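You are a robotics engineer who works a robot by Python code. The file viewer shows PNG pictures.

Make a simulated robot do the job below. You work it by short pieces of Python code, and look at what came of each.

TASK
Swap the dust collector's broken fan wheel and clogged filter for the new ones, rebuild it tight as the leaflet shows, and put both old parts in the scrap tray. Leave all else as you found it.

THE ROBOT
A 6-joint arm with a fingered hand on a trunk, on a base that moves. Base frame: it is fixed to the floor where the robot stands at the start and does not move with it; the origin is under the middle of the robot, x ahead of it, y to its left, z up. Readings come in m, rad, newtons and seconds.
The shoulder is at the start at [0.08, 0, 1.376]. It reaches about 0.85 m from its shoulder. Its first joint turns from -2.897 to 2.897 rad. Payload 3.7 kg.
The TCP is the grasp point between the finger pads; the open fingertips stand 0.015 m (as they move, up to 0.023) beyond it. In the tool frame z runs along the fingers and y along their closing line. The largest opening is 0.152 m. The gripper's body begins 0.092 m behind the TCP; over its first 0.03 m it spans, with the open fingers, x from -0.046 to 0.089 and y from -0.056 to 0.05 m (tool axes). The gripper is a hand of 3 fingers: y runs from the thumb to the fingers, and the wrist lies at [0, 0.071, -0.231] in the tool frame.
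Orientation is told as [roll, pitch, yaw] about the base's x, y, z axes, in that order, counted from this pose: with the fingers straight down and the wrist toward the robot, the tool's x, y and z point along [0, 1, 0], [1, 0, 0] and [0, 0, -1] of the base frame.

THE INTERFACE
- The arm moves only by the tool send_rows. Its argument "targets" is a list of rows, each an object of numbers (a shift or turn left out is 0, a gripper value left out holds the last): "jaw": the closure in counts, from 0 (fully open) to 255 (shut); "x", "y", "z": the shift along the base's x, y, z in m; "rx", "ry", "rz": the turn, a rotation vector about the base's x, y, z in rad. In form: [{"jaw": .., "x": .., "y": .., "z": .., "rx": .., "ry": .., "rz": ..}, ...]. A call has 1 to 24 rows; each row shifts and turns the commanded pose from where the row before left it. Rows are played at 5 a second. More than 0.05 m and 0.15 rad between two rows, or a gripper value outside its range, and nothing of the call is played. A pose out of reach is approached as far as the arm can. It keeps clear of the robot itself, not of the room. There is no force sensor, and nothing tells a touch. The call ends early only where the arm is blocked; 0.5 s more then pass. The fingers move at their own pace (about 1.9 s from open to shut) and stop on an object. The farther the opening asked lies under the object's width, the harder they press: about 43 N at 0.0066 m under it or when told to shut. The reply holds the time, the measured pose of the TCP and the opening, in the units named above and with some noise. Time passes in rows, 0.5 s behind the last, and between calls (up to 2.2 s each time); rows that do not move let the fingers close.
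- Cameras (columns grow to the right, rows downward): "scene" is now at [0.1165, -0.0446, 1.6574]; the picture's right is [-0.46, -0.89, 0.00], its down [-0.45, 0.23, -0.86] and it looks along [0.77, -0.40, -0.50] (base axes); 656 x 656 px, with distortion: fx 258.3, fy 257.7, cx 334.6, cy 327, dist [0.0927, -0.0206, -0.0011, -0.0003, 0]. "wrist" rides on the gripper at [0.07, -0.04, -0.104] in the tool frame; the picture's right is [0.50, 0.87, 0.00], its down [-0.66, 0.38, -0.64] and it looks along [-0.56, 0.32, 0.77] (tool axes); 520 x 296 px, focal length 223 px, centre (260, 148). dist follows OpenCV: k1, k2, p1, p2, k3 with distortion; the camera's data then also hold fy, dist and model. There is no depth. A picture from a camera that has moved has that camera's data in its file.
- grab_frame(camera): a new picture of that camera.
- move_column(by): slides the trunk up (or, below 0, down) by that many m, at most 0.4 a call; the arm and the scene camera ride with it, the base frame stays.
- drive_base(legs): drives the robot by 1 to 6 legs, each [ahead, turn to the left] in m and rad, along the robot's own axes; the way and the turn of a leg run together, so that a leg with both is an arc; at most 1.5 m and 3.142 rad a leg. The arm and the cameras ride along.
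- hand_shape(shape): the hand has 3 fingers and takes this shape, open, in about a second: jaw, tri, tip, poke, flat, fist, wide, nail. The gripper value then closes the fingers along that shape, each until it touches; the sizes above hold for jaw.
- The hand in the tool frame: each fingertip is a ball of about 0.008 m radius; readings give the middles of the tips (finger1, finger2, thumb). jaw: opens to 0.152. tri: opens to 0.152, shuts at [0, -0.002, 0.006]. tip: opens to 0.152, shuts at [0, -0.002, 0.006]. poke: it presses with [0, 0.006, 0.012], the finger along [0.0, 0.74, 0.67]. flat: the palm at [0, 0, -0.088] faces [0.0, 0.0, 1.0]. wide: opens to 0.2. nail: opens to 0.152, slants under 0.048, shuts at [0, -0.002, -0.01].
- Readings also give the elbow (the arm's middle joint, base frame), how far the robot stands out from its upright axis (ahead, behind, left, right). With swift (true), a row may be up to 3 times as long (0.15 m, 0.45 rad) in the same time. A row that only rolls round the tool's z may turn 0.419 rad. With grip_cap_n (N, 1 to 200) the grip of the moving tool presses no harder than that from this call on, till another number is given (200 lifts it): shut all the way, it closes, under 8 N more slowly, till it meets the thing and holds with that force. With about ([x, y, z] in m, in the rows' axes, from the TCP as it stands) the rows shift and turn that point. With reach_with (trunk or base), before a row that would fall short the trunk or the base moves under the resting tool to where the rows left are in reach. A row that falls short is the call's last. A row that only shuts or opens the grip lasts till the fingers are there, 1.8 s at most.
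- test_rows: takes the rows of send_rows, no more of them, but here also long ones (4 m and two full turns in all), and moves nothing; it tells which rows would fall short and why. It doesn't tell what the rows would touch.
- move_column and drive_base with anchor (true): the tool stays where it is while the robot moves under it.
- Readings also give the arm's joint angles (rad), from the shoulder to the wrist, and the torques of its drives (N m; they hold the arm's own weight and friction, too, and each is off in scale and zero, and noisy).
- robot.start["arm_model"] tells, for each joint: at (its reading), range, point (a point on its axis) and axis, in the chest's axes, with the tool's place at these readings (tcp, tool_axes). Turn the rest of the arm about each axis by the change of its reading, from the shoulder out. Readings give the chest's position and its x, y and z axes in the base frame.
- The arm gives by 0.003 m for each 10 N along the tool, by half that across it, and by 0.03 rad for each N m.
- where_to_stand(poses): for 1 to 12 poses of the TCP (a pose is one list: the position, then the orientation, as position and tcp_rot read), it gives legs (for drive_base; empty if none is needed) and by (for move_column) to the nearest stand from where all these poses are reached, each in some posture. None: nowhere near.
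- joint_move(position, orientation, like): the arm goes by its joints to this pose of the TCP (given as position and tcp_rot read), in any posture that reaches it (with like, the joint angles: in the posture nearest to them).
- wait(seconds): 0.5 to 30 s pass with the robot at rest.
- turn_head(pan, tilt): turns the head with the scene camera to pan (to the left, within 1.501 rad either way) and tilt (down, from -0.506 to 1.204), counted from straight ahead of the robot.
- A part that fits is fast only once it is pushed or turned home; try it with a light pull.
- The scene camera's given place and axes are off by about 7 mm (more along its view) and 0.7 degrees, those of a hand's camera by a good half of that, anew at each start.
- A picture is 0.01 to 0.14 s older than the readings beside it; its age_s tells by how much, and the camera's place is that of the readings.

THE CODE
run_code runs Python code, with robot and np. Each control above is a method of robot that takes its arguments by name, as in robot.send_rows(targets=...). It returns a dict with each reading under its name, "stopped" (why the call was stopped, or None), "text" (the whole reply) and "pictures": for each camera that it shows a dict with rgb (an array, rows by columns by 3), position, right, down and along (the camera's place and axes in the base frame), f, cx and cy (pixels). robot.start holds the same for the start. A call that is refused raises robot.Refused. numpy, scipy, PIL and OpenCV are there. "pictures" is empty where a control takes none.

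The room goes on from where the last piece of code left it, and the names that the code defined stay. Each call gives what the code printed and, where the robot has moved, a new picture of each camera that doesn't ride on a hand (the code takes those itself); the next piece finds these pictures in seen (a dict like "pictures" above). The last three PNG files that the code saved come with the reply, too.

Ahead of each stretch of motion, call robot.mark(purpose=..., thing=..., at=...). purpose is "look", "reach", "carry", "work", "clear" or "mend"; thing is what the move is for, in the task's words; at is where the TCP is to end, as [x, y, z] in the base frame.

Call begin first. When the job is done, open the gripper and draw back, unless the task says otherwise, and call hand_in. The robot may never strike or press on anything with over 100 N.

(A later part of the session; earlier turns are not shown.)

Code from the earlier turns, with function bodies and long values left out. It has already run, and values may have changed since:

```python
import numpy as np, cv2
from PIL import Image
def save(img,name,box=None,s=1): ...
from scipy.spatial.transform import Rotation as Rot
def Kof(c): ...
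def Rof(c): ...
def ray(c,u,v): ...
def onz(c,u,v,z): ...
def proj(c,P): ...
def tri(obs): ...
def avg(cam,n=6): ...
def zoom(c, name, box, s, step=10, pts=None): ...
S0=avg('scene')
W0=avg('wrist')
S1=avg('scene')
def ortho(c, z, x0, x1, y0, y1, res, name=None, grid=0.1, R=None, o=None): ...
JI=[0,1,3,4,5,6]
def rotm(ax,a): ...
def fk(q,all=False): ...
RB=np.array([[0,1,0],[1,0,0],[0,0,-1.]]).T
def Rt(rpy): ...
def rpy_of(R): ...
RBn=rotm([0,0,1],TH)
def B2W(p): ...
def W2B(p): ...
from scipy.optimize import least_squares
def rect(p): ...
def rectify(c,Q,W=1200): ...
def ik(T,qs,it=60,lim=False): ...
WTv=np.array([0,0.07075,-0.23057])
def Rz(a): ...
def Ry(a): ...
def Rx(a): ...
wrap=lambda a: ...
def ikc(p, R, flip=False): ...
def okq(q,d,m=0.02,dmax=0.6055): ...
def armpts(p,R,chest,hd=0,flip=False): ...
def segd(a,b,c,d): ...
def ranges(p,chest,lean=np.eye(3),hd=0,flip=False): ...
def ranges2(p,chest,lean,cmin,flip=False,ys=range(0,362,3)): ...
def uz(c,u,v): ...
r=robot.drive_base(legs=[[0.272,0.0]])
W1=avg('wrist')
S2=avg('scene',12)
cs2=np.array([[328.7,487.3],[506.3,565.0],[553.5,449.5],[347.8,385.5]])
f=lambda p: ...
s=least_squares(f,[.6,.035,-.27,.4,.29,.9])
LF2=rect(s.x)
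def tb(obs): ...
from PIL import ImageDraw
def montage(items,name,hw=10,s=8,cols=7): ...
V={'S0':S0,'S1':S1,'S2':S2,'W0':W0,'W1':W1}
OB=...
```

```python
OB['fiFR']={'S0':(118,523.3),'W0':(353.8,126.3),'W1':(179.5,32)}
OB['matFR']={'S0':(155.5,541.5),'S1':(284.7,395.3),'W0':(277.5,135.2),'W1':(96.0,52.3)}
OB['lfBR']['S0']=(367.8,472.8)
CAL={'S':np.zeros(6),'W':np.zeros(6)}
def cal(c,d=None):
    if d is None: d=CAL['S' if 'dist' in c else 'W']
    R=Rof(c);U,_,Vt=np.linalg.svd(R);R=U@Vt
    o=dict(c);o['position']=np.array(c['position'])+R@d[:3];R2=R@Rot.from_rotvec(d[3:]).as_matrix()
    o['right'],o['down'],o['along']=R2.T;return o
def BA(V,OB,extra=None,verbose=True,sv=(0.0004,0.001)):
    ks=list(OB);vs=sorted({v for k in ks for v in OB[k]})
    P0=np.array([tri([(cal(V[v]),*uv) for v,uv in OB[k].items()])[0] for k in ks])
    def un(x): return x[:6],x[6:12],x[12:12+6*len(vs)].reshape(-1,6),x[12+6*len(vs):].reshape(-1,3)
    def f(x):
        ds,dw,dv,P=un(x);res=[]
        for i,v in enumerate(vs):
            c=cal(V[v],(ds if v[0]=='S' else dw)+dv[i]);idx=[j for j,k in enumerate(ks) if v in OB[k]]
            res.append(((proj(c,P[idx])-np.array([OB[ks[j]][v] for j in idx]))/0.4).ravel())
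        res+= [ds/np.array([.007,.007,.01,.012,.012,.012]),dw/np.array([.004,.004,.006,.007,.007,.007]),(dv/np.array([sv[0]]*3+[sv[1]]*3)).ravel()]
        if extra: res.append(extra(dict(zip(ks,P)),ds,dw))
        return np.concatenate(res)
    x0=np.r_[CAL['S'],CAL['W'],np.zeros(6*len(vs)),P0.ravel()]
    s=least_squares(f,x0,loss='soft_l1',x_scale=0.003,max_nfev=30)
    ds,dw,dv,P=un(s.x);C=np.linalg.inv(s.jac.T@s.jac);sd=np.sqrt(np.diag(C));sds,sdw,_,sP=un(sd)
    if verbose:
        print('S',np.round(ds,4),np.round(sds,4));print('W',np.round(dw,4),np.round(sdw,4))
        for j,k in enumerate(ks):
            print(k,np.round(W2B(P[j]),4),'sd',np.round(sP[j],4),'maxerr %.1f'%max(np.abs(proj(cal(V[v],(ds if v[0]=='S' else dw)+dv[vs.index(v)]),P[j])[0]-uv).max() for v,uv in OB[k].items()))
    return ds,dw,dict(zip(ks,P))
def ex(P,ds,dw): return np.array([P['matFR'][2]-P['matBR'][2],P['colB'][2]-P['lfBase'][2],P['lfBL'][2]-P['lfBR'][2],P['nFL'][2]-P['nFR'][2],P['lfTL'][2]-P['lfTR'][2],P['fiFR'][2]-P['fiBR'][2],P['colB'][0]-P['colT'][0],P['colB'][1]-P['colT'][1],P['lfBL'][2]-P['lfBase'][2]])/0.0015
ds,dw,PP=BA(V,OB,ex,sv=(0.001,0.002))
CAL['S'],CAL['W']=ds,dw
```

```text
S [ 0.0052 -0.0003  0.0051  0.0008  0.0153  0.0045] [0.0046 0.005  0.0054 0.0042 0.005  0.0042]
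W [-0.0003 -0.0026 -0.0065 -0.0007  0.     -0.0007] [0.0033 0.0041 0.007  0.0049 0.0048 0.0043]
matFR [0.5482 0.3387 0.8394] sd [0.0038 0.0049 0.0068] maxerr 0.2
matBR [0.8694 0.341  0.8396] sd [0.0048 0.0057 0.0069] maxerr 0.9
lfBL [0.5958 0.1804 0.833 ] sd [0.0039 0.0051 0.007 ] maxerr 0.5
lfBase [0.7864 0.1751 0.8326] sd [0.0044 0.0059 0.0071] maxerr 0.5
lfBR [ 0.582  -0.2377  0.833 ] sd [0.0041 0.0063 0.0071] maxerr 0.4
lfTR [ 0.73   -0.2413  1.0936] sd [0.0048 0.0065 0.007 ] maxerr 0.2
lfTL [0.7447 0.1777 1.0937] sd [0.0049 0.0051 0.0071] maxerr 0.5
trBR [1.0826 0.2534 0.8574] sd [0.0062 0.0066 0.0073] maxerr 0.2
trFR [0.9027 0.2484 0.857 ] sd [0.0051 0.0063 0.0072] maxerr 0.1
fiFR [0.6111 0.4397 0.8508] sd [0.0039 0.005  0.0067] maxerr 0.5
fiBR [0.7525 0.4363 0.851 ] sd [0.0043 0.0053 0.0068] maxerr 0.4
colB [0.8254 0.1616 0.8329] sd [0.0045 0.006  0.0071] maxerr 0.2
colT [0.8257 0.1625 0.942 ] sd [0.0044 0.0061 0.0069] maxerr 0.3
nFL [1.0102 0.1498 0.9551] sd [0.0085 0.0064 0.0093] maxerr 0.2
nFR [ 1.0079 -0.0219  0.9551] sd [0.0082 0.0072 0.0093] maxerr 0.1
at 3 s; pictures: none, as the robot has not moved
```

```python
ST={}
def upd(r):
    if 'position' in r:
        ST['r']=r;ST['p']=W2B(r['position']);ST['R']=RBn.T@Rt(r['tcp_rot']);ST['ch']=W2B(r['chest position']);ST['Rc']=RBn.T@np.array(r['chest axes']).T
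    return r
def Rtool(yaw,al=0,be=0):
    # bench frame; lean al (deg) about the horizontal axis be (deg) of the unturned hand, then yaw
    return Rz(np.radians(yaw))@rotm([np.cos(np.radians(be)),np.sin(np.radians(be)),0],np.radians(al))@RB
def arm(p,R,ch=None,Rc=None):
    ch=ST['ch'] if ch is None else np.array(ch);Rc=ST['Rc'] if Rc is None else Rc
    q,d=ikc(Rc.T@(p-ch),Rc.T@R)
    Ra=Rc@Rz(-q[0]);S=ch+Rc@[0.08,0,0]
    E=S+Ra@Ry(-q[1])@[0.0351,0,-0.3413];E2=E+Ra@Ry(-q[1]-q[3])@[-0.035,0,0];W=p+R@WTv
    return q,d,S,E,E2,W
LO=np.array([0.596,0.180,0]);LR=Rz(np.radians(-1.9))
TRI=np.array([[0,0.833],[0.149,1.094],[0.19,0.833]])
def d_leaf(P):
    Q=(P-LO)@LR;x=Q[:,[0,2]];dm=np.full(len(P),9.);ins=np.ones(len(P),bool)
    for i in range(3):
        a=TRI[i];e=TRI[(i+1)%3]-a;s=np.clip((x-a)@e/(e@e),0,1)
        dm=np.minimum(dm,np.linalg.norm(x-a-s[:,None]*e,axis=1));ins&=(e[0]*(x[:,1]-a[1])-e[1]*(x[:,0]-a[0]))<0
    dm[ins]=0;dv=np.maximum(0,np.maximum(Q[:,1],-0.42-Q[:,1]));return np.hypot(dm,dv)
def d_box(P,lo,hi): return np.linalg.norm(np.maximum(0,np.maximum(np.array(lo)-P,P-np.array(hi))),axis=1)
FD=np.array([[np.cos(a),np.sin(a),0] for a in np.radians([30,150,270])])
def handsph(gap):
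    r=gap/2+0.008;S=[]
    for d in FD:
        S+=[np.r_[d*r+[0,0,0.006],0.009],np.r_[d*(r+0.012)+[0,0,-0.015],0.011],np.r_[d*(0.6*r+0.035)+[0,0,-0.045],0.013],np.r_[d*(0.3*r+0.035)+[0,0,-0.07],0.014]]
    S+=[[0,0,-0.125,0.052],[0.07,-0.04,-0.108,0.024],[0.05,-0.028,-0.125,0.02],[0,0.005,-0.153,0.045],[0,0.038,-0.192,0.04],[0,0.0707,-0.2306,0.045]]
    return np.array(S,float)
BOX={'col':([0.825,-0.037,0.8],[1.025,0.162,0.942])}
def clear(p,R,gap=0.04,ch=None,Rc=None):
    q,d,S,E,E2,W=arm(p,R,ch,Rc);H=handsph(gap);HP=H[:,:3]@R.T+p
    t=np.linspace(0,1,12)[:,None]
    AP=np.vstack([E2+(W-E2)*t,E+(W-E)*t,S+(E-S)*t]);AR=np.r_[np.full(24,0.042),np.full(12,0.055)]
    o={'armleaf':(d_leaf(AP)-AR).min(),'handleaf':(d_leaf(HP)-H[:,3]).min(),'wall':(1.10-HP[:,0]-H[:,3]).min(),'table':(HP[:,2]-H[:,3]).min()-0.833}
    for k,b in BOX.items(): o[k]=(d_box(HP,*b)-H[:,3]).min()
    return q,d,o
def yawranges(pn,al,be,ch=None,Rc=None,cmin=0.018,ys=np.arange(40,330,2.),gap=0.036,dmax=0.605):
    out=[];cur=None;pq=None
    for y in ys:
        R=Rtool(y,al,be);p=np.array(pn)-R@[0,0,0.006]
        q,d=ikc((ST['Rc'] if Rc is None else Rc).T@(p-(ST['ch'] if ch is None else ch)),(ST['Rc'] if Rc is None else Rc).T@R)
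        ok=okq(q,d,0.03,dmax)
        if ok:
            q,d,o=clear(p,R,gap,ch,Rc);cl=min(o['armleaf'],o['handleaf'],o['wall']);ok=cl>=cmin
        if ok and cur is not None and np.abs(q-pq).max()>1: out.append(cur);cur=None
        if ok:
            if cur is None: cur=[y,y,cl]
            cur[1]=y;cur[2]=min(cur[2],cl);pq=q
        elif cur: out.append(cur);cur=None
    if cur: out.append(cur)
    return [(int(a),int(b),round(float(c),3)) for a,b,c in out]
upd(r);print(ST['ch'],ST['p'])
NUT={'NL':np.array([0.84,0.148,0.951]),'NR':np.array([0.839,-0.022,0.951]),'FL':np.array([1.01,0.149,0.951]),'FR':np.array([1.009,-0.022,0.951])}
for nm in NUT:
  for al in ([0,8] if nm[0]=='N' else [8,12,16,20]):
    res=[]
    for be in (range(0,360,30) if al else [0]):
        for cz in np.arange(1.28,1.481,0.02):
            for a,b,c in yawranges(NUT[nm],al,be,ch=np.r_[ST['ch'][:2],cz],ys=np.arange(40,330,3.)): res.append((b-a,be,round(float(cz),2),a,b,c))
    res.sort(reverse=True);print(nm,al,[x for x in res if x[3]<165][:3],'|',[x for x in res if x[3]>=165][:2])
```

```text
[0.26609176 0.0725414  1.3765    ] [0.69466425 0.49071298 1.0283    ]
NL 0 [(51, 0, 1.48, 127, 178, 0.018), (51, 0, 1.46, 127, 178, 0.018), (51, 0, 1.44, 127, 178, 0.018)] | [(69, 0, 1.44, 247, 316, 0.018), (60, 0, 1.46, 247, 307, 0.018)]
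NL 8 [(84, 0, 1.44, 94, 178, 0.019), (84, 0, 1.42, 94, 178, 0.019), (81, 330, 1.48, 97, 178, 0.02)] | [(132, 240, 1.46, 196, 328, 0.021), (129, 270, 1.48, 196, 325, 0.02)]
NR 0 [(48, 0, 1.48, 109, 157, 0.02), (48, 0, 1.46, 109, 157, 0.02), (48, 0, 1.44, 109, 157, 0.02)] | [(120, 0, 1.42, 178, 298, 0.022), (111, 0, 1.44, 175, 286, 0.022)]
NR 8 [(72, 0, 1.46, 88, 160, 0.019), (72, 0, 1.44, 88, 160, 0.019), (69, 330, 1.48, 91, 160, 0.019)] | [(147, 300, 1.46, 178, 325, 0.022), (147, 270, 1.46, 178, 325, 0.024)]
FL 8 [(33, 150, 1.32, 142, 175, 0.02), (27, 180, 1.3, 145, 172, 0.028), (27, 150, 1.34, 148, 175, 0.031)] | [(9, 180, 1.28, 166, 175, 0.019), (9, 60, 1.36, 193, 202, 0.019)]
FL 12 [(39, 180, 1.32, 130, 169, 0.029), (33, 150, 1.36, 139, 172, 0.031), (27, 120, 1.38, 148, 175, 0.032)] | [(21, 60, 1.38, 193, 214, 0.019), (18, 90, 1.38, 190, 208, 0.02)]
FL 16 [(48, 180, 1.34, 118, 166, 0.028), (39, 150, 1.38, 133, 172, 0.029), (33, 150, 1.4, 139, 172, 0.036)] | [(42, 30, 1.38, 196, 238, 0.02), (30, 60, 1.4, 193, 223, 0.022)]
FL 20 [(54, 180, 1.36, 109, 163, 0.026), (42, 150, 1.4, 127, 169, 0.027), (39, 210, 1.28, 97, 136, 0.019)] | [(42, 30, 1.4, 199, 241, 0.027), (39, 0, 1.36, 220, 259, 0.018)]
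FR 8 [(24, 150, 1.32, 136, 160, 0.032), (18, 120, 1.34, 142, 160, 0.032), (18, 120, 1.32, 136, 154, 0.018)] | [(21, 60, 1.34, 178, 199, 0.023), (18, 30, 1.32, 181, 199, 0.019)]
FR 12 [(36, 150, 1.34, 124, 160, 0.026), (30, 180, 1.3, 121, 151, 0.028), (27, 150, 1.36, 133, 160, 0.039)] | [(30, 30, 1.34, 181, 211, 0.019), (27, 60, 1.36, 178, 205, 0.024)]
FR 16 [(42, 180, 1.32, 106, 148, 0.023), (39, 150, 1.36, 118, 157, 0.022), (33, 150, 1.38, 124, 157, 0.038)] | [(39, 30, 1.36, 184, 223, 0.022), (33, 30, 1.38, 184, 217, 0.025)]
FR 20 [(48, 180, 1.34, 97, 145, 0.02), (45, 150, 1.38, 112, 157, 0.02), (36, 180, 1.36, 103, 139, 0.035)] | [(51, 0, 1.34, 193, 244, 0.019), (45, 30, 1.38, 184, 229, 0.02)]
at 3 s; pictures: none, as the robot has not moved
```

```python
def line_uz(c,z,u0,u1,v0,v1,res=0.001):
    im=ortho(cal(c),z,u0,u1,v0,v1,res,R=RBn,o=np.zeros(3)).astype(float).mean((1,2));us=np.arange(u1,u0,-res)
    g=np.gradient(cv2.GaussianBlur(im[:,None],(1,0),1,sigmaY=2)[:,0]);from scipy.signal import find_peaks
    return [(round(us[i],4),round(g[i],1)) for i in find_peaks(np.abs(g),height=1.0)[0]]
print('W0',np.round(W2B(cal(W0)['position']),4),line_uz(W0,0,0.5,0.7,0.0,0.3))
print('S1',np.round(W2B(cal(S1)['position']),4),line_uz(S1,0,0.5,0.72,-0.1,0.2))
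print('S2',np.round(W2B(cal(S2)['position']),4),line_uz(S2,0,0.5,0.72,-0.4,-0.1))
print('W0 base',line_uz(W0,0,0.2,0.3,-0.06,-0.02))
ortho(cal(S2),0.0,0.3,0.9,-0.7,0.3,0.001,'a.png',grid=0.05,R=RBn,o=np.zeros(3));
NUT['hub']=np.array([0.925,0.063,0.888])
bx=BOX.pop('col')
for chu in [0.266,0.285]:
 for nm in ['FL','FR','hub']:
  for al in ([0,8] if nm[0]=='h' else [8,12,16]):
    res=[]
    for be in (range(0,360,30) if al else [0]):
        for cz in np.arange(1.28,1.481,0.02):
            for a,b,c in yawranges(NUT[nm],al,be,ch=np.r_[chu,0.0725,cz],Rc=np.eye(3),ys=np.arange(40,330,3.)): res.append((b-a,be,round(float(cz),2),a,b,c))
    res.sort(reverse=True);print(chu,nm,al,[x for x in res if x[3]<165][:2],'|',[x for x in res if x[3]>=165][:2])
BOX['col']=bx
```

```text
W0 [0.3714 0.4763 1.1364] [(np.float64(0.683), np.float64(2.5)), (np.float64(0.663), np.float64(4.8)), (np.float64(0.641), np.float64(1.4)), (np.float64(0.632), np.float64(-12.0)), (np.float64(0.586), np.float64(4.8)), (np.float64(0.58), np.float64(4.4)), (np.float64(0.565), np.float64(1.2)), (np.float64(0.556), np.float64(-7.8)), (np.float64(0.548), np.float64(1.8)), (np.float64(0.54), np.float64(1.1))]
S1 [0.1189 0.0314 1.6333] [(np.float64(0.7), np.float64(4.1)), (np.float64(0.676), np.float64(-7.6)), (np.float64(0.659), np.float64(-2.2)), (np.float64(0.61), np.float64(1.8)), (np.float64(0.587), np.float64(6.4)), (np.float64(0.565), np.float64(-8.8)), (np.float64(0.549), np.float64(5.8))]
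S2 [0.3847 0.1042 1.6329] [(np.float64(0.679), np.float64(-8.1)), (np.float64(0.664), np.float64(1.2)), (np.float64(0.658), np.float64(-4.2)), (np.float64(0.617), np.float64(3.5)), (np.float64(0.593), np.float64(-10.4)), (np.float64(0.583), np.float64(1.5)), (np.float64(0.572), np.float64(4.8)), (np.float64(0.552), np.float64(-3.4))]
W0 base [(np.float64(0.285), np.float64(-5.9)), (np.float64(0.279), np.float64(2.5)), (np.float64(0.27), np.float64(-1.5)), (np.float64(0.264), np.float64(1.3)), (np.float64(0.257), np.float64(-16.3)), (np.float64(0.251), np.float64(7.6)), (np.float64(0.242), np.float64(4.4)), (np.float64(0.234), np.float64(-5.7)), (np.float64(0.218), np.float64(4.6)), (np.float64(0.204), np.float64(-1.9))]
0.266 FL 8 [(33, 150, 1.32, 142, 175, 0.019), (27, 180, 1.3, 148, 175, 0.027)] | [(12, 60, 1.34, 169, 181, 0.027), (9, 120, 1.38, 169, 178, 0.033)]
0.266 FL 12 [(39, 180, 1.32, 133, 172, 0.028), (36, 150, 1.36, 139, 175, 0.03)] | [(18, 60, 1.4, 196, 214, 0.019), (18, 60, 1.38, 196, 214, 0.019)]
0.266 FL 16 [(48, 180, 1.34, 121, 169, 0.027), (42, 150, 1.38, 133, 175, 0.029)] | [(42, 30, 1.38, 199, 241, 0.02), (33, 30, 1.4, 199, 232, 0.02)]
0.266 FR 8 [(33, 180, 1.28, 127, 160, 0.018), (33, 150, 1.32, 130, 163, 0.021)] | [(21, 60, 1.34, 181, 202, 0.02), (18, 90, 1.34, 181, 199, 0.021)]
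0.266 FR 12 [(39, 150, 1.34, 121, 160, 0.018), (36, 180, 1.32, 118, 154, 0.031)] | [(27, 60, 1.38, 181, 208, 0.024), (27, 30, 1.36, 184, 211, 0.019)]
0.266 FR 16 [(45, 180, 1.34, 106, 151, 0.029), (42, 150, 1.38, 118, 160, 0.03)] | [(39, 30, 1.38, 184, 223, 0.023), (30, 60, 1.4, 181, 211, 0.028)]
0.266 hub 0 [(6, 0, 1.44, 154, 160, 0.019), (0, 0, 1.42, 139, 139, 0.021)] | [(6, 0, 1.44, 196, 202, 0.018), (3, 0, 1.42, 217, 220, 0.018)]
0.266 hub 8 [(12, 180, 1.46, 148, 160, 0.021), (9, 240, 1.4, 127, 136, 0.019)] | [(15, 0, 1.46, 196, 211, 0.021), (9, 300, 1.4, 223, 232, 0.019)]
0.285 FL 8 [(45, 180, 1.34, 130, 175, 0.026), (42, 210, 1.3, 133, 175, 0.024)] | [(15, 30, 1.34, 166, 181, 0.018), (12, 90, 1.42, 169, 181, 0.034)]
0.285 FL 12 [(54, 210, 1.3, 115, 169, 0.02), (54, 180, 1.36, 121, 175, 0.028)] | [(18, 60, 1.44, 196, 214, 0.019), (18, 60, 1.42, 196, 214, 0.019)]
0.285 FL 16 [(60, 180, 1.38, 112, 172, 0.029), (54, 210, 1.32, 103, 157, 0.025)] | [(51, 30, 1.4, 199, 250, 0.02), (42, 30, 1.42, 199, 241, 0.02)]
0.285 FR 8 [(42, 180, 1.34, 118, 160, 0.028), (39, 210, 1.3, 121, 160, 0.027)] | [(24, 90, 1.38, 178, 202, 0.019), (21, 90, 1.4, 178, 199, 0.022)]
0.285 FR 12 [(51, 210, 1.3, 103, 154, 0.023), (51, 180, 1.36, 109, 160, 0.031)] | [(33, 60, 1.4, 181, 214, 0.02), (27, 90, 1.4, 178, 205, 0.023)]
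0.285 FR 16 [(57, 180, 1.38, 100, 157, 0.033), (51, 210, 1.32, 88, 139, 0.027)] | [(48, 30, 1.4, 184, 232, 0.021), (42, 30, 1.42, 184, 226, 0.022)]
0.285 hub 0 [(12, 0, 1.46, 145, 157, 0.019), (3, 0, 1.44, 133, 136, 0.02)] | [(12, 0, 1.46, 199, 211, 0.018), (3, 0, 1.44, 223, 226, 0.022)]
0.285 hub 8 [(39, 210, 1.46, 127, 166, 0.024), (36, 240, 1.44, 133, 169, 0.027)] | [(42, 330, 1.46, 190, 232, 0.024), (36, 300, 1.44, 190, 226, 0.027)]
at 3 s; pictures: a.png
```

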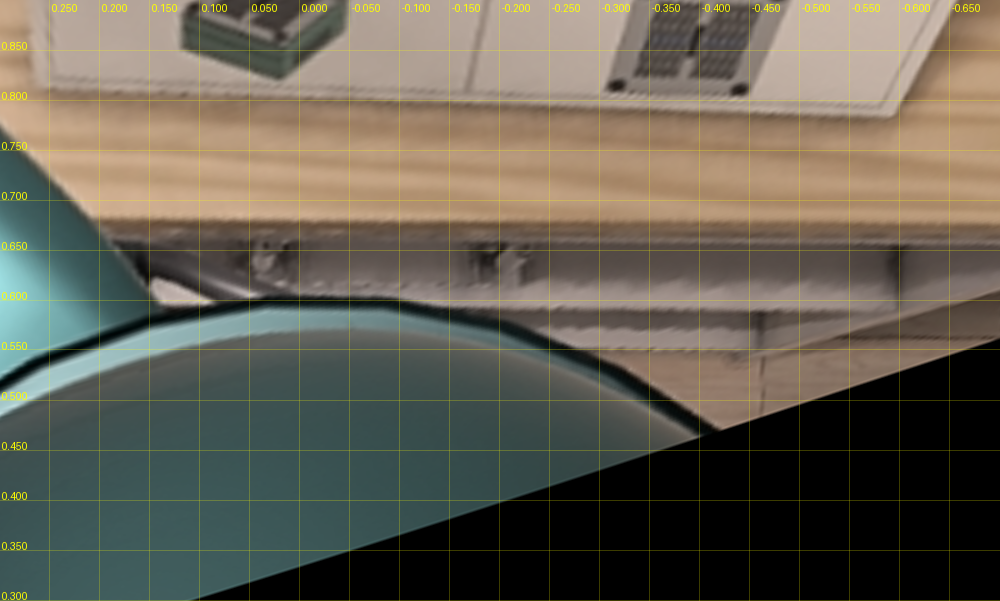

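```python
from scipy.interpolate import PchipInterpolator
from scipy.spatial.transform import RotationSpline,Slerp
CMD={'p':ST['p'].copy(),'R':ST['R'].copy(),'jaw':0}
def ang(Ra,Rb): return np.linalg.norm(Rot.from_matrix(Rb@Ra.T).as_rotvec())
def g2c(g): return float(np.clip(255*(1-g/0.152),0,255))
def c2g(c): return 0.152*(1-c/255)
def path(wps,vp=0.04,vr=0.13,ease=True,start=None):
    # wps: (p,R,jaw) ; None keeps the last
    P=[start or (CMD['p'],CMD['R'],CMD['jaw'])]
    for w in wps:
        w=list(w)+[None]*(3-len(w));P.append(tuple(P[-1][i] if w[i] is None else (np.array(w[i],float) if i<2 else w[i]) for i in range(3)))
    vps=np.broadcast_to(vp,len(wps))
    cs=[max(np.linalg.norm(b[0]-a[0])/v,ang(a[1],b[1])/vr,abs(b[2]-a[2])/60,0.05) for a,b,v in zip(P,P[1:],vps)]
    s=np.r_[0,np.cumsum(cs)]
    fp=PchipInterpolator(s,np.array([np.r_[a[0],a[2]] for a in P]));fr=Slerp(s,Rot.from_matrix([a[1] for a in P]))
    n=int(np.ceil(s[-1]))+(1 if ease and s[-1]>1.5 else 0)
    while True:
        w=np.ones(n)
        if ease and n>2: w[0]=w[-1]=0.5
        t=np.minimum(np.cumsum(w)/w.sum()*s[-1],s[-1]);X=fp(t);Rs=fr(t).as_matrix()
        out=[(X[i,:3],Rs[i],float(X[i,3])) for i in range(n)];pr=[P[0]]+out
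        if all(np.linalg.norm(b[0]-a[0])<0.0495 and ang(a[1],b[1])<0.149 for a,b in zip(pr,pr[1:])): return out
        n+=1
def torows(tr,start=None):
    p,R=(CMD['p'],CMD['R']) if start is None else start;rows=[]
    for a,b,j in tr:
        d=RBn@(a-p);w=RBn@Rot.from_matrix(b@R.T).as_rotvec()
        rows.append(dict(x=float(d[0]),y=float(d[1]),z=float(d[2]),rx=float(w[0]),ry=float(w[1]),rz=float(w[2]),jaw=float(j)));p,R=a,b
    return rows
def check(tr,ch=None,verbose=False):
    m={};bad=[];Q=[];D=[]
    for i,(p,R,j) in enumerate(tr):
        q,d,o=clear(p,R,c2g(j),ch);Q.append(q);D.append(d)
        if not okq(q,d,0.005,0.607): bad.append(i)
        for k in o: m[k]=min(m.get(k,(9,0)),(round(float(o[k]),3),i))
        if verbose: print(i,np.round(p,3),np.round(q[JI],2),round(d,4),{k:round(float(v),3) for k,v in o.items()})
    Q=np.array(Q);print('rows',len(tr),'bad',bad,'d %.3f..%.3f'%(min(D),max(D)),'maxdq %.2f'%(np.abs(np.diff(Q,axis=0)).max() if len(Q)>1 else 0),m)
    return bad
LOG=[]
def send(tr,quiet=False,**kw):
    for i in range(0,len(tr),24):
        part=tr[i:i+24];r=upd(robot.send_rows(targets=torows(part),**kw));LOG.append(r['text'])
        CMD['p'],CMD['R'],CMD['jaw']=part[-1][0].copy(),part[-1][1].copy(),part[-1][2]
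        if r['stopped']: print('STOPPED',r['stopped'],r['text']);break
    if not quiet: stat()
    return r
def stat():
    r=ST['r'];print('t',r['t'],'p',np.round(ST['p'],4),'err mm',np.round((ST['p']-CMD['p'])*1e3,1),'deg',np.round(np.degrees(Rot.from_matrix(ST['R']@CMD['R'].T).as_rotvec()),2),'gap',r['finger_gap'],'q',r['joint angles'],'ch',np.round(ST['ch'],4))
def sync(): CMD['p']=ST['p'].copy();CMD['R']=ST['R'].copy()
def column(by,**kw):
    z0=ST['ch'][2];r=upd(robot.move_column(by=by,**kw))
    if not kw.get('anchor'): CMD['p']=CMD['p']+[0,0,ST['ch'][2]-z0]
    if r['stopped']: print('STOPPED',r['stopped'])
    stat();return r
def mark(pu,th,at): robot.mark(purpose=pu,thing=th,at=[float(x) for x in B2W(at)])
ch=ST['ch']+[0,0,0.1]
for tilt in [10,20,30]:
    RL=Ry(np.radians(tilt))@Rtool(118)
    for v in [-0.03,-0.2]:
        p=np.array([0.733,v,1.085])
        for back in [0,0.05]:
            q,d,o=clear(p-back*RL[:,2],RL,0.04,ch);print(tilt,v,back,np.round(q,2),round(d,3),okq(q,d),round(o['armleaf'],3))
```

```text
10 -0.03 0 [ 0.42  0.44  0.    1.81 -0.6  -1.89 -2.56] 0.432 True 0.132
10 -0.03 0.05 [ 0.42  0.54  0.    1.85 -0.63 -2.   -2.65] 0.425 False 0.139
10 -0.2 0 [ 0.79  0.59  0.    1.53 -0.42 -1.63 -2.77] 0.486 True 0.139
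10 -0.2 0.05 [ 0.79  0.68  0.    1.57 -0.43 -1.74 -2.82] 0.48 True 0.152
20 -0.03 0 [ 0.41  0.53  0.    1.62 -0.64 -1.94 -2.61] 0.471 True 0.12
20 -0.03 0.05 [ 0.4   0.64  0.    1.6  -0.67 -2.03 -2.67] 0.473 False 0.129
20 -0.2 0 [ 0.75  0.69  0.    1.32 -0.51 -1.66 -2.79] 0.521 True 0.131
20 -0.2 0.05 [ 0.74  0.79  0.    1.31 -0.53 -1.74 -2.83] 0.523 True 0.148
30 -0.03 0 [ 0.4   0.63  0.    1.39 -0.68 -1.98 -2.64] 0.511 True 0.111
30 -0.03 0.05 [ 0.39  0.75  0.    1.32 -0.7  -2.02 -2.67] 0.522 False 0.128
30 -0.2 0 [ 0.72  0.8   0.    1.06 -0.6  -1.66 -2.79] 0.558 True 0.13
30 -0.2 0.05 [ 0.7   0.92  0.    0.97 -0.61 -1.7  -2.79] 0.568 True 0.158
at 3 s; pictures: none, as the robot has not moved
```

```python
RL=Ry(np.radians(15))@Rtool(120)
pL=np.array([0.735,-0.05,1.087]);pLh=pL+[0,0,0.045]
mark('reach','leaflet (in the way of the arm)',pLh)
r=column(0.1)
def fkw(q,ch=None,Rc=None):
    T=fk(q);ch=ST['ch'] if ch is None else ch;Rc=ST['Rc'] if Rc is None else Rc
    return ch+Rc@T[:3,3],Rc@T[:3,:3]
qa=np.array(ST['r']['joint angles']);qb,d,o=clear(pLh,RL);print(qb,d,o)
for t in np.linspace(0,1,11):
    q=qa+(qb-qa)*t;p,R=fkw(q);print(np.round(p,3),np.round(R[:,2],2),{k:round(float(v),3) for k,v in clear(p,R,0.152-0.11*t)[2].items()})
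S3=avg('scene');W2=avg('wrist');zoom(W2,'a.png',(0,0,520,296),2.2,20)
```

```text
t 4.8 p [0.6909 0.4889 1.1288] err mm [-3.8 -1.8 -0.5] deg [ 0.09 -0.1  -0.  ] gap 0.1521 q [-0.511, 1.365, 0.0, 0.028, 0.353, -2.002, 0.559] ch [0.2606 0.0716 1.4775]
[ 0.45854079  0.5771829   0.          1.74649197 -0.61190827 -1.98802964
 -2.71600814] 0.44524864941555925 {'armleaf': np.float64(0.13976354888551393), 'handleaf': np.float64(0.02087833580530586), 'wall': np.float64(0.280647619362185), 'table': np.float64(0.2805809784108304), 'col': np.float64(0.18771848739398592)}
[0.691 0.49  1.131] [-0. -0. -1.] {'armleaf': 0.298, 'handleaf': 0.242, 'wall': 0.296, 'table': 0.283, 'col': 0.324}
[0.752 0.48  1.122] [ 0.07  0.18 -0.98] {'armleaf': 0.291, 'handleaf': 0.256, 'wall': 0.255, 'table': 0.263, 'col': 0.315}
[0.802 0.457 1.12 ] [ 0.11  0.33 -0.94] {'armleaf': 0.261, 'handleaf': 0.215, 'wall': 0.21, 'table': 0.251, 'col': 0.298}
[0.84 0.42 1.12] [ 0.12  0.43 -0.89] {'armleaf': 0.226, 'handleaf': 0.171, 'wall': 0.173, 'table': 0.245, 'col': 0.246}
[0.865 0.371 1.12 ] [ 0.11  0.49 -0.87] {'armleaf': 0.194, 'handleaf': 0.136, 'wall': 0.152, 'table': 0.243, 'col': 0.202}
[0.876 0.312 1.12 ] [ 0.07  0.5  -0.86] {'armleaf': 0.169, 'handleaf': 0.107, 'wall': 0.148, 'table': 0.244, 'col': 0.167}
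[0.874 0.244 1.118] [ 0.03  0.47 -0.88] {'armleaf': 0.152, 'handleaf': 0.091, 'wall': 0.156, 'table': 0.247, 'col': 0.143}
[0.859 0.171 1.117] [-0.03  0.39 -0.92] {'armleaf': 0.14, 'handleaf': 0.067, 'wall': 0.177, 'table': 0.251, 'col': 0.142}
[0.83  0.095 1.117] [-0.09  0.28 -0.95] {'armleaf': 0.133, 'handleaf': 0.045, 'wall': 0.206, 'table': 0.258, 'col': 0.149}
[0.789 0.02  1.122] [-0.17  0.15 -0.97] {'armleaf': 0.133, 'handleaf': 0.023, 'wall': 0.238, 'table': 0.267, 'col': 0.16}
[ 0.735 -0.05   1.132] [-0.26 -0.   -0.97] {'armleaf': 0.14, 'handleaf': 0.021, 'wall': 0.28, 'table': 0.28, 'col': 0.187}
at 5 s; pictures: scene, a.png
```

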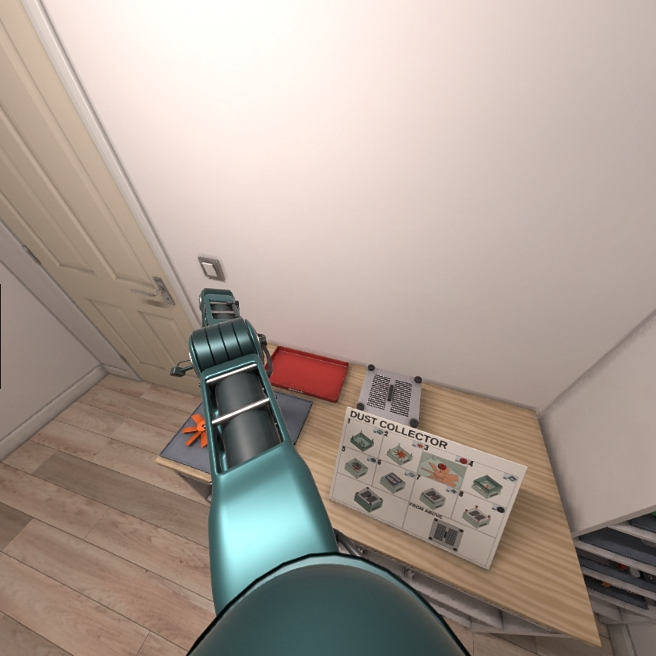

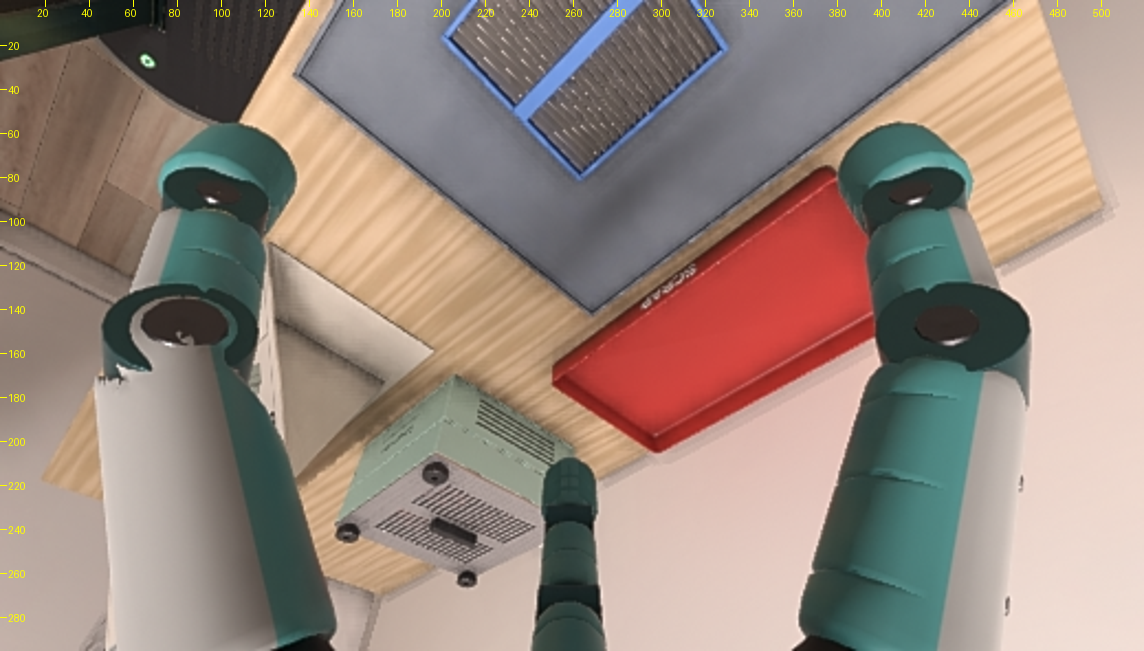

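```python
sync()
def jpath(qs,js,dq=0.13,start=None):
    qs=np.array(qs);cs=[]
    for a,b in zip(qs,qs[1:]):
        tt=np.linspace(0,1,9);F=[fkw(a+(b-a)*t) for t in tt]
        cs.append(sum(max(np.linalg.norm(y[0]-x[0])/0.04,ang(x[1],y[1])/0.12) for x,y in zip(F,F[1:])))
        cs[-1]=max(cs[-1],np.abs(b-a).max()/0.2)
    s=np.r_[0,np.cumsum(cs)];f=PchipInterpolator(s,np.c_[qs,js]);n=int(np.ceil(s[-1]))+1
    while True:
        w=np.ones(n);w[0]=w[-1]=.5;X=f(np.minimum(np.cumsum(w)/w.sum()*s[-1],s[-1]))
        out=[(*fkw(x[:7]),float(x[7])) for x in X];pr=[start or (CMD['p'],CMD['R'],0)]+out
        if all(np.linalg.norm(b[0]-a[0])<0.0495 and ang(a[1],b[1])<0.149 for a,b in zip(pr,pr[1:])): return out
        n+=1
qm=qa+(qb-qa)*0.66;qm[5]=-1.93;qm[1]+=0.05
print(fkw(qm))
tr=jpath([qa,qm],[0,120]);check(tr)
print(robot.test_rows(targets=torows(tr))['text'])
```

```text
(array([0.89747344, 0.20358035, 1.14596162]), array([[-0.98891362, -0.11966293,  0.08816153],
       [-0.06995875,  0.89810166,  0.43423986],
       [-0.13113552,  0.42323869, -0.89648189]]))
rows 15 bad [0, 1, 2] d 0.544..0.607 maxdq 0.20 {'armleaf': (0.154, 14), 'handleaf': (0.116, 12), 'wall': (0.128, 10), 'table': (0.256, 5), 'col': (0.168, 13)}
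every row is in reach
fingertips at the last pose, as now bent (base frame): [[0.855, 0.018, 1.15], [0.997, -0.01, 1.169], [0.912, -0.109, 1.106]]
at 5 s; pictures: scene
```

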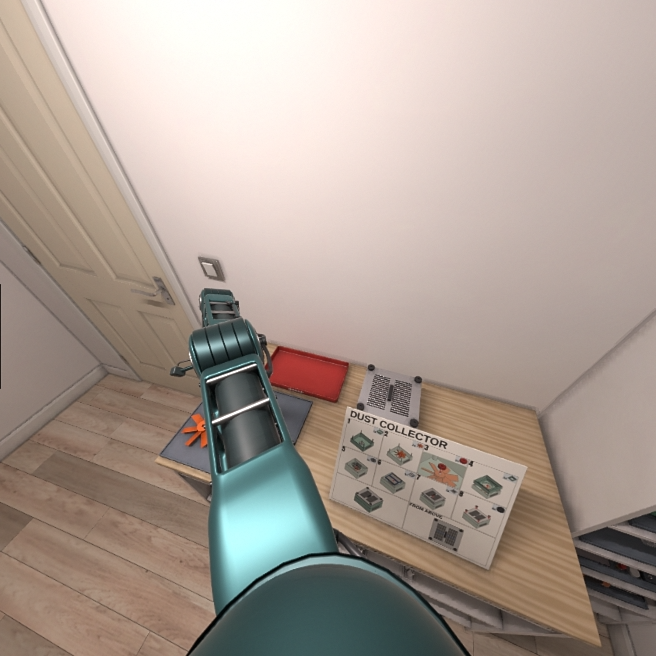

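```python
qm=qa+(qb-qa)*0.6;qm[5]=-1.95;qm[1]+=0.02
tr=jpath([qa,qm,qb],[0,110,180]);check(tr)
t=robot.test_rows(targets=torows(tr[:24]))['text'];print(t)
if 'every row' in t:
    r=send(tr);print(r['text'])
    W3=avg('wrist');S4=avg('scene');zoom(W3,'a.png',(0,0,520,296),2.2,20);zoom(S4,'b.png',(280,260,560,600),3,20)
```

```text
rows 22 bad [0, 1, 2] d 0.445..0.607 maxdq 0.21 {'armleaf': (0.133, 17), 'handleaf': (0.021, 21), 'wall': (0.134, 9), 'table': (0.253, 5), 'col': (0.151, 13)}
every row is in reach
fingertips at the last pose, as now bent (base frame): [[0.618, -0.218, 1.149], [0.755, -0.179, 1.117], [0.717, -0.32, 1.117]]
t 9.8 p [ 0.7337 -0.0515  1.1326] err mm [-1.5 -1.3  0.6] deg [-0.01  0.07 -0.04] gap 0.044 q [0.459, 0.585, 0.0, 1.751, -0.614, -1.998, -2.724] ch [0.2612 0.0707 1.4756]
t: 9.8
position: [0.6954, -0.2396, 1.1326]
tcp_rot: [0.229, -0.13, 1.817]
finger_gap: 0.044
shape: jaw
fingertips: [[0.0266, 0.0145, 0.0057], [-0.0258, 0.0152, 0.0064], [-0.0006, -0.0304, 0.0059]]
joint angles: [0.459, 0.585, 0.0, 1.751, -0.614, -1.998, -2.724]
joint torques: [-1.74, 12.81, -1.85, 4.93, -0.55, 0.46, 0.01]
elbow: [0.5466, -0.0966, 1.2111]
joints allow a turn about the tool's z of: [0.0, -0.349]
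trunk travel left (down, up): [-0.837, 0.003]
robot x, y, heading: [0.271, 0.0012, 0.007]
stands out: [0.519, 0.268, 0.304, 0.332]
chest position: [0.2706, 0.0007, 1.4756]
chest axes: [[1.0, 0.0063, -0.0001], [-0.0063, 1.0, 0.0], [0.0001, 0.0, 1.0]]
head pan, tilt: [0.049, 0.75]
at 10 s; pictures: scene, a.png, b.png
```

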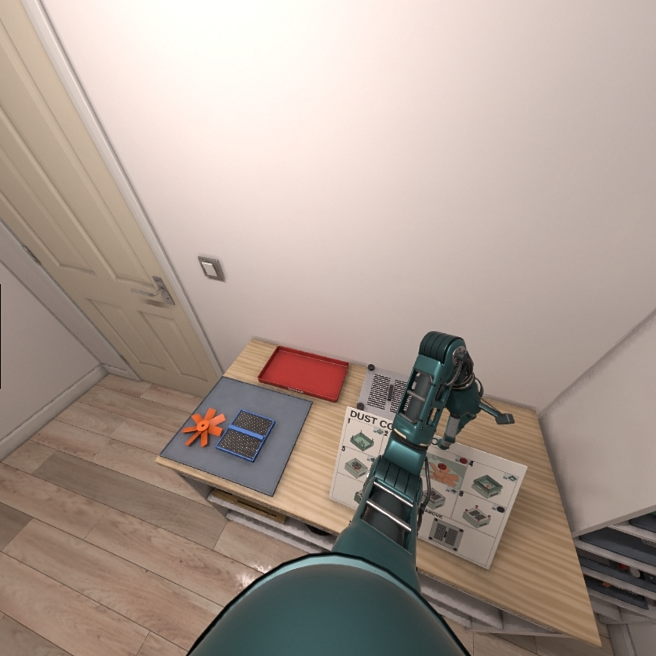

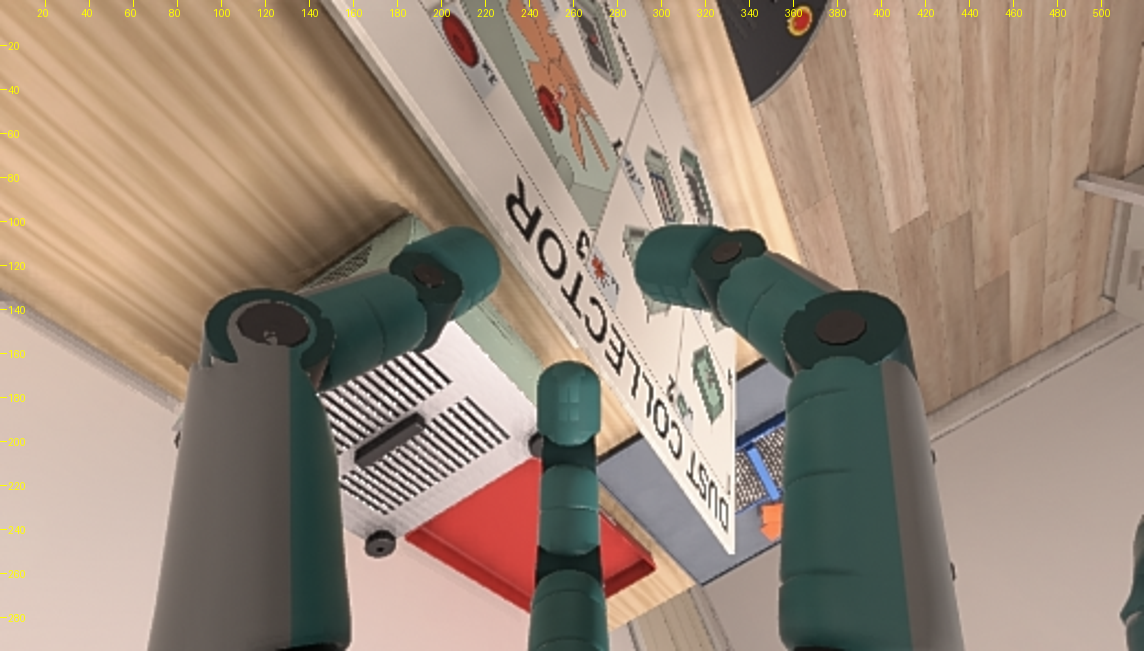

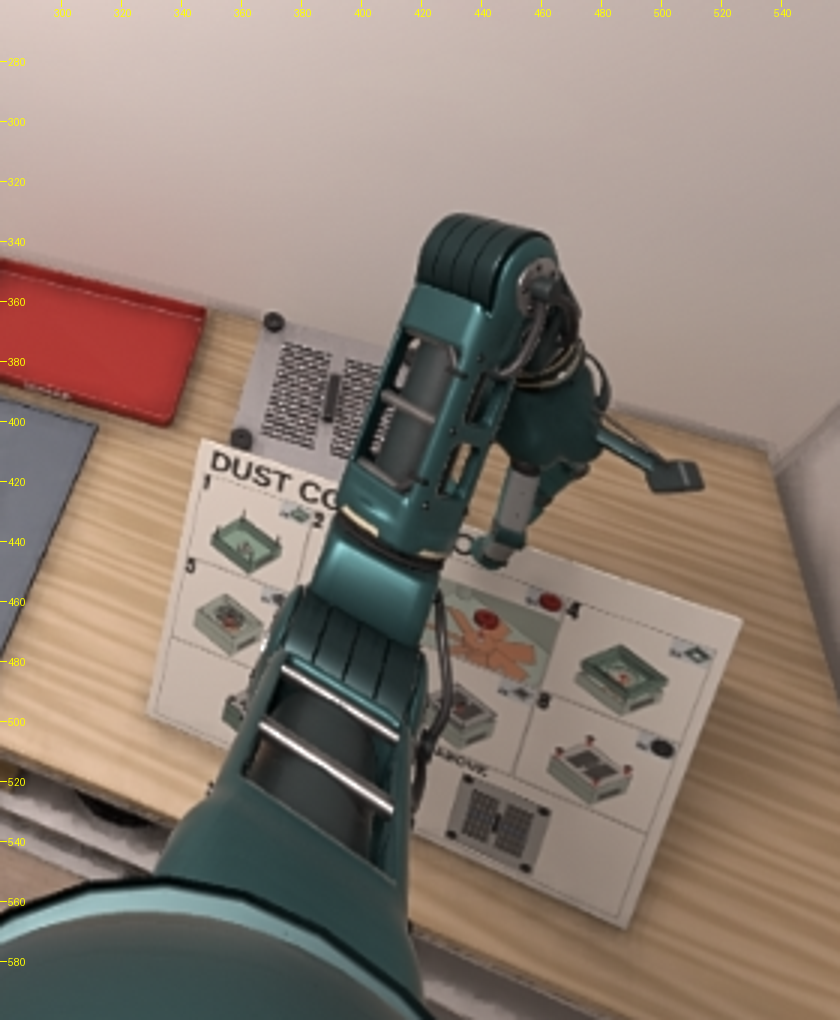

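```python
V.update(W2=W2,W3=W3,S3=S3,S4=S4)
PP['nNL']=B2W([0.84,0.148,0.955]);PP['nNR']=B2W([0.839,-0.022,0.955])
def guess(vn,ks): return [(k+' '+vn,V[vn],*proj(cal(V[vn]),PP[k])[0]) for k in ks]
it=guess('W2',['matFR','matBR','lfBase','trBR','trFR','fiFR','fiBR','colB','colT','nFR','nNL','nNR'])+guess('W3',['lfTL','nFL','trBR','matBR'])+guess('S4',['matFR','matBR','lfBL','lfBR','lfTR','lfTL','trBR','trFR','fiFR','fiBR','nFL','nNL'])+guess('W1',['nNL'])+guess('S3',['nFR','nNR','nFL','nNL','lfTL','lfTR'])
montage(it,'a.png')
zoom(W3,'b.png',(140,70,430,260),4,10)
```

```text
at 10 s; pictures: a.png, b.png
```

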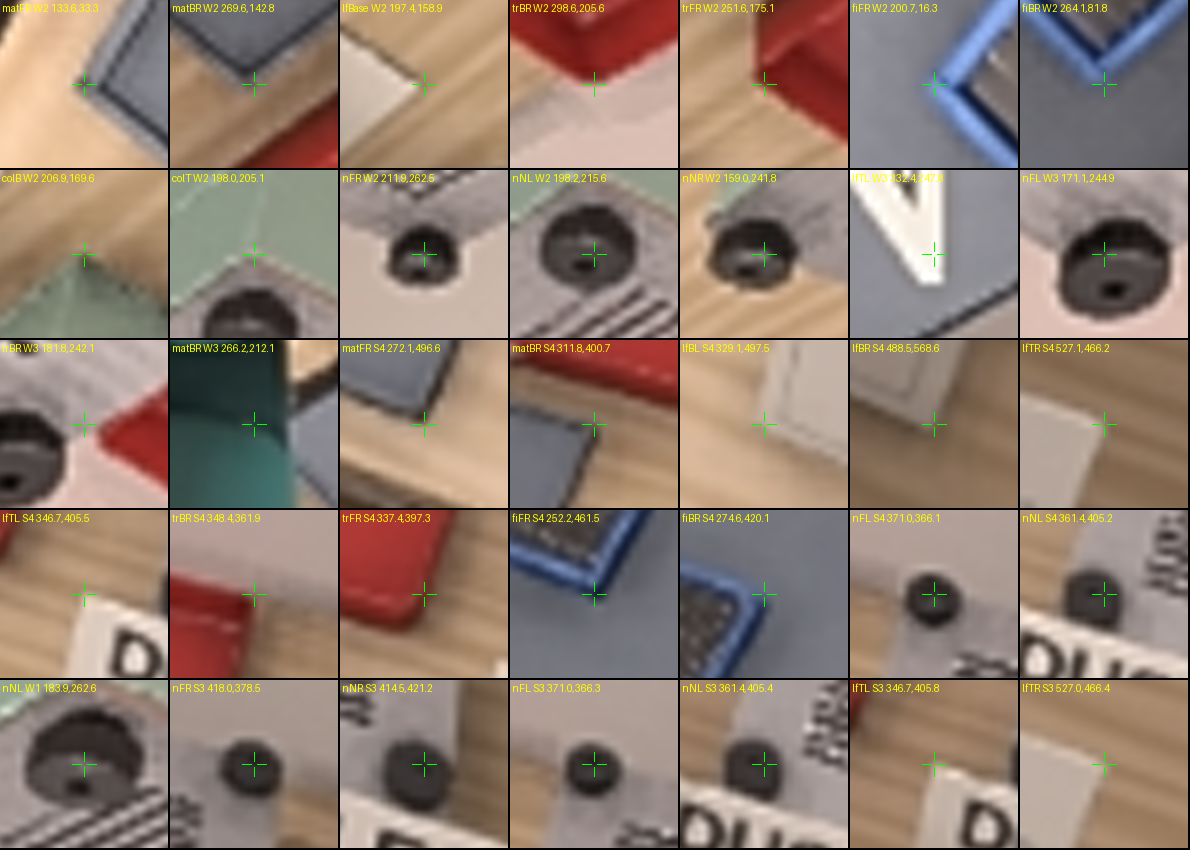

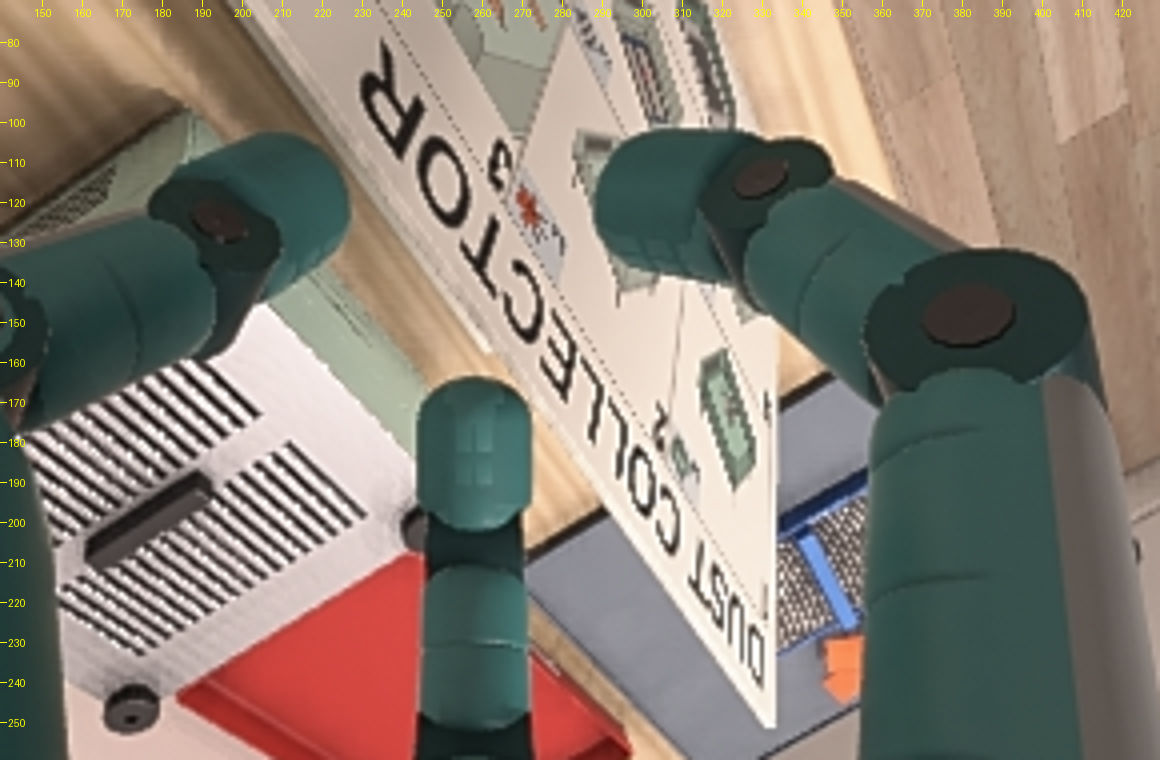

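```python
def add(k,**kw): OB.setdefault(k,{}).update(kw)
add('matFR',W2=(132.6,33.5),S4=(271.8,496.3));add('matBR',W2=(268.7,143),S4=(311.8,400.9));add('lfBase',W2=(196.8,159.2))
add('trBR',W2=(298.2,205.6),W3=(183,243.7),S4=(348.2,362));add('trFR',W2=(250.6,174.5));add('fiFR',W2=(200,16.3),S4=(252.2,461.5));add('fiBR',W2=(263.2,81.8))
add('colB',W2=(206.7,169.6));add('colT',W2=(197.5,205.1));add('lfTL',W3=(333.3,251.8),S4=(346.5,405.6));add('lfBL',S4=(328.8,497.5));add('lfBR',S4=(488.2,569));add('lfTR',S4=(526.8,466.2))
OB['bFL']={'S0':(243.5,374.3),'S1':(367.7,302.4),'S2':(373.8,349.5),'S3':(370.8,367),'S4':(370.8,366.8)}
OB['bFR']={'S0':(286.5,368.3),'S1':(408.7,310.2),'S2':(424.7,361.9),'S3':(417.6,379.1)}
OB['nFL']={'W3':(171.2,248.5)};OB['nFR']={'W2':(211.7,264)}
OB['nNL']={'W0':(304.7,288),'W1':(183.2,265),'W2':(197.6,216.6)}
del OB['nFL'],OB['nFR']
def ex(P,ds,dw):
    a=np.array([P['matFR'][2]-P['matBR'][2],P['colB'][2]-P['lfBase'][2],P['lfBL'][2]-P['lfBR'][2],P['bFL'][2]-P['bFR'][2],P['lfTL'][2]-P['lfTR'][2],P['fiFR'][2]-P['fiBR'][2],P['colB'][0]-P['colT'][0],P['colB'][1]-P['colT'][1],P['lfBL'][2]-P['lfBase'][2],P['bFL'][2]+0.006-P['nNL'][2]])/0.0012
    b=(proj(cal(W3,dw),P['bFL']+[0,0,.006])[0]-[171.2,248.5])/0.7;c=(proj(cal(W2,dw),P['bFR']+[0,0,.006])[0]-[211.7,264])/0.7
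    return np.r_[a,b,c]
ds,dw,PP=BA(V,OB,ex,sv=(0.0007,0.0015));CAL['S'],CAL['W']=ds,dw
def tips(r): return np.array(r['position'])+np.array(r['fingertips'])@Rt(r['tcp_rot']).T
tp=tips(ST['r']);print(proj(W3,tp),proj(cal(W3),tp))
zoom(W3,'a.png',(170,80,350,210),6,10,pts=np.vstack([proj(cal(W3),tp),proj(cal(W3),[PP['lfTL']+(PP['lfTR']-PP['lfTL'])*t for t in np.linspace(0,1,41)])]))
```

```text
S [ 0.0028 -0.0029  0.0048 -0.0011  0.0133  0.0023] [0.0033 0.005  0.0045 0.0031 0.0031 0.0028]
W [ 0.0007 -0.0056 -0.0079 -0.0008  0.0026 -0.0006] [0.0021 0.0039 0.0049 0.0035 0.0032 0.0028]
matFR [0.5475 0.3423 0.8394] sd [0.0015 0.0017 0.006 ] maxerr 0.2
matBR [0.8678 0.3448 0.8398] sd [0.0017 0.0018 0.006 ] maxerr 0.8
lfBL [0.5952 0.1839 0.8329] sd [0.0015 0.0018 0.0061] maxerr 0.5
lfBase [0.7853 0.1794 0.8327] sd [0.0015 0.0023 0.0061] maxerr 0.4
lfBR [ 0.5825 -0.2351  0.8332] sd [0.0021 0.0026 0.0061] maxerr 0.3
lfTR [ 0.7305 -0.2374  1.0955] sd [0.0022 0.0026 0.006 ] maxerr 0.3
lfTL [0.7435 0.1813 1.0958] sd [0.0015 0.0018 0.0059] maxerr 0.4
trBR [1.0807 0.258  0.8578] sd [0.0019 0.0017 0.0061] maxerr 0.3
trFR [0.8986 0.2544 0.8587] sd [0.0023 0.0029 0.0064] maxerr 0.4
fiFR [0.61   0.4432 0.851 ] sd [0.0016 0.0017 0.006 ] maxerr 0.6
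fiBR [0.7507 0.4398 0.8513] sd [0.0016 0.0018 0.006 ] maxerr 0.5
colB [0.8242 0.1666 0.8331] sd [0.0016 0.0024 0.0062] maxerr 0.3
colT [0.8242 0.1672 0.9419] sd [0.0016 0.0024 0.0061] maxerr 0.2
bFL [1.0104 0.154  0.9518] sd [0.0019 0.0017 0.0061] maxerr 0.1
bFR [ 1.0083 -0.0177  0.952 ] sd [0.0021 0.002  0.0062] maxerr 0.3
nNL [0.838  0.1533 0.9578] sd [0.0017 0.0025 0.0062] maxerr 1.2
[[306.33379981 109.54608548]
 [260.68019208 166.4947822 ]
 [213.40992726 111.11185976]] [[301.75765356 121.00878519]
 [259.0262835  173.04251815]
 [214.31326415 122.33752274]]
at 10 s; pictures: a.png
```

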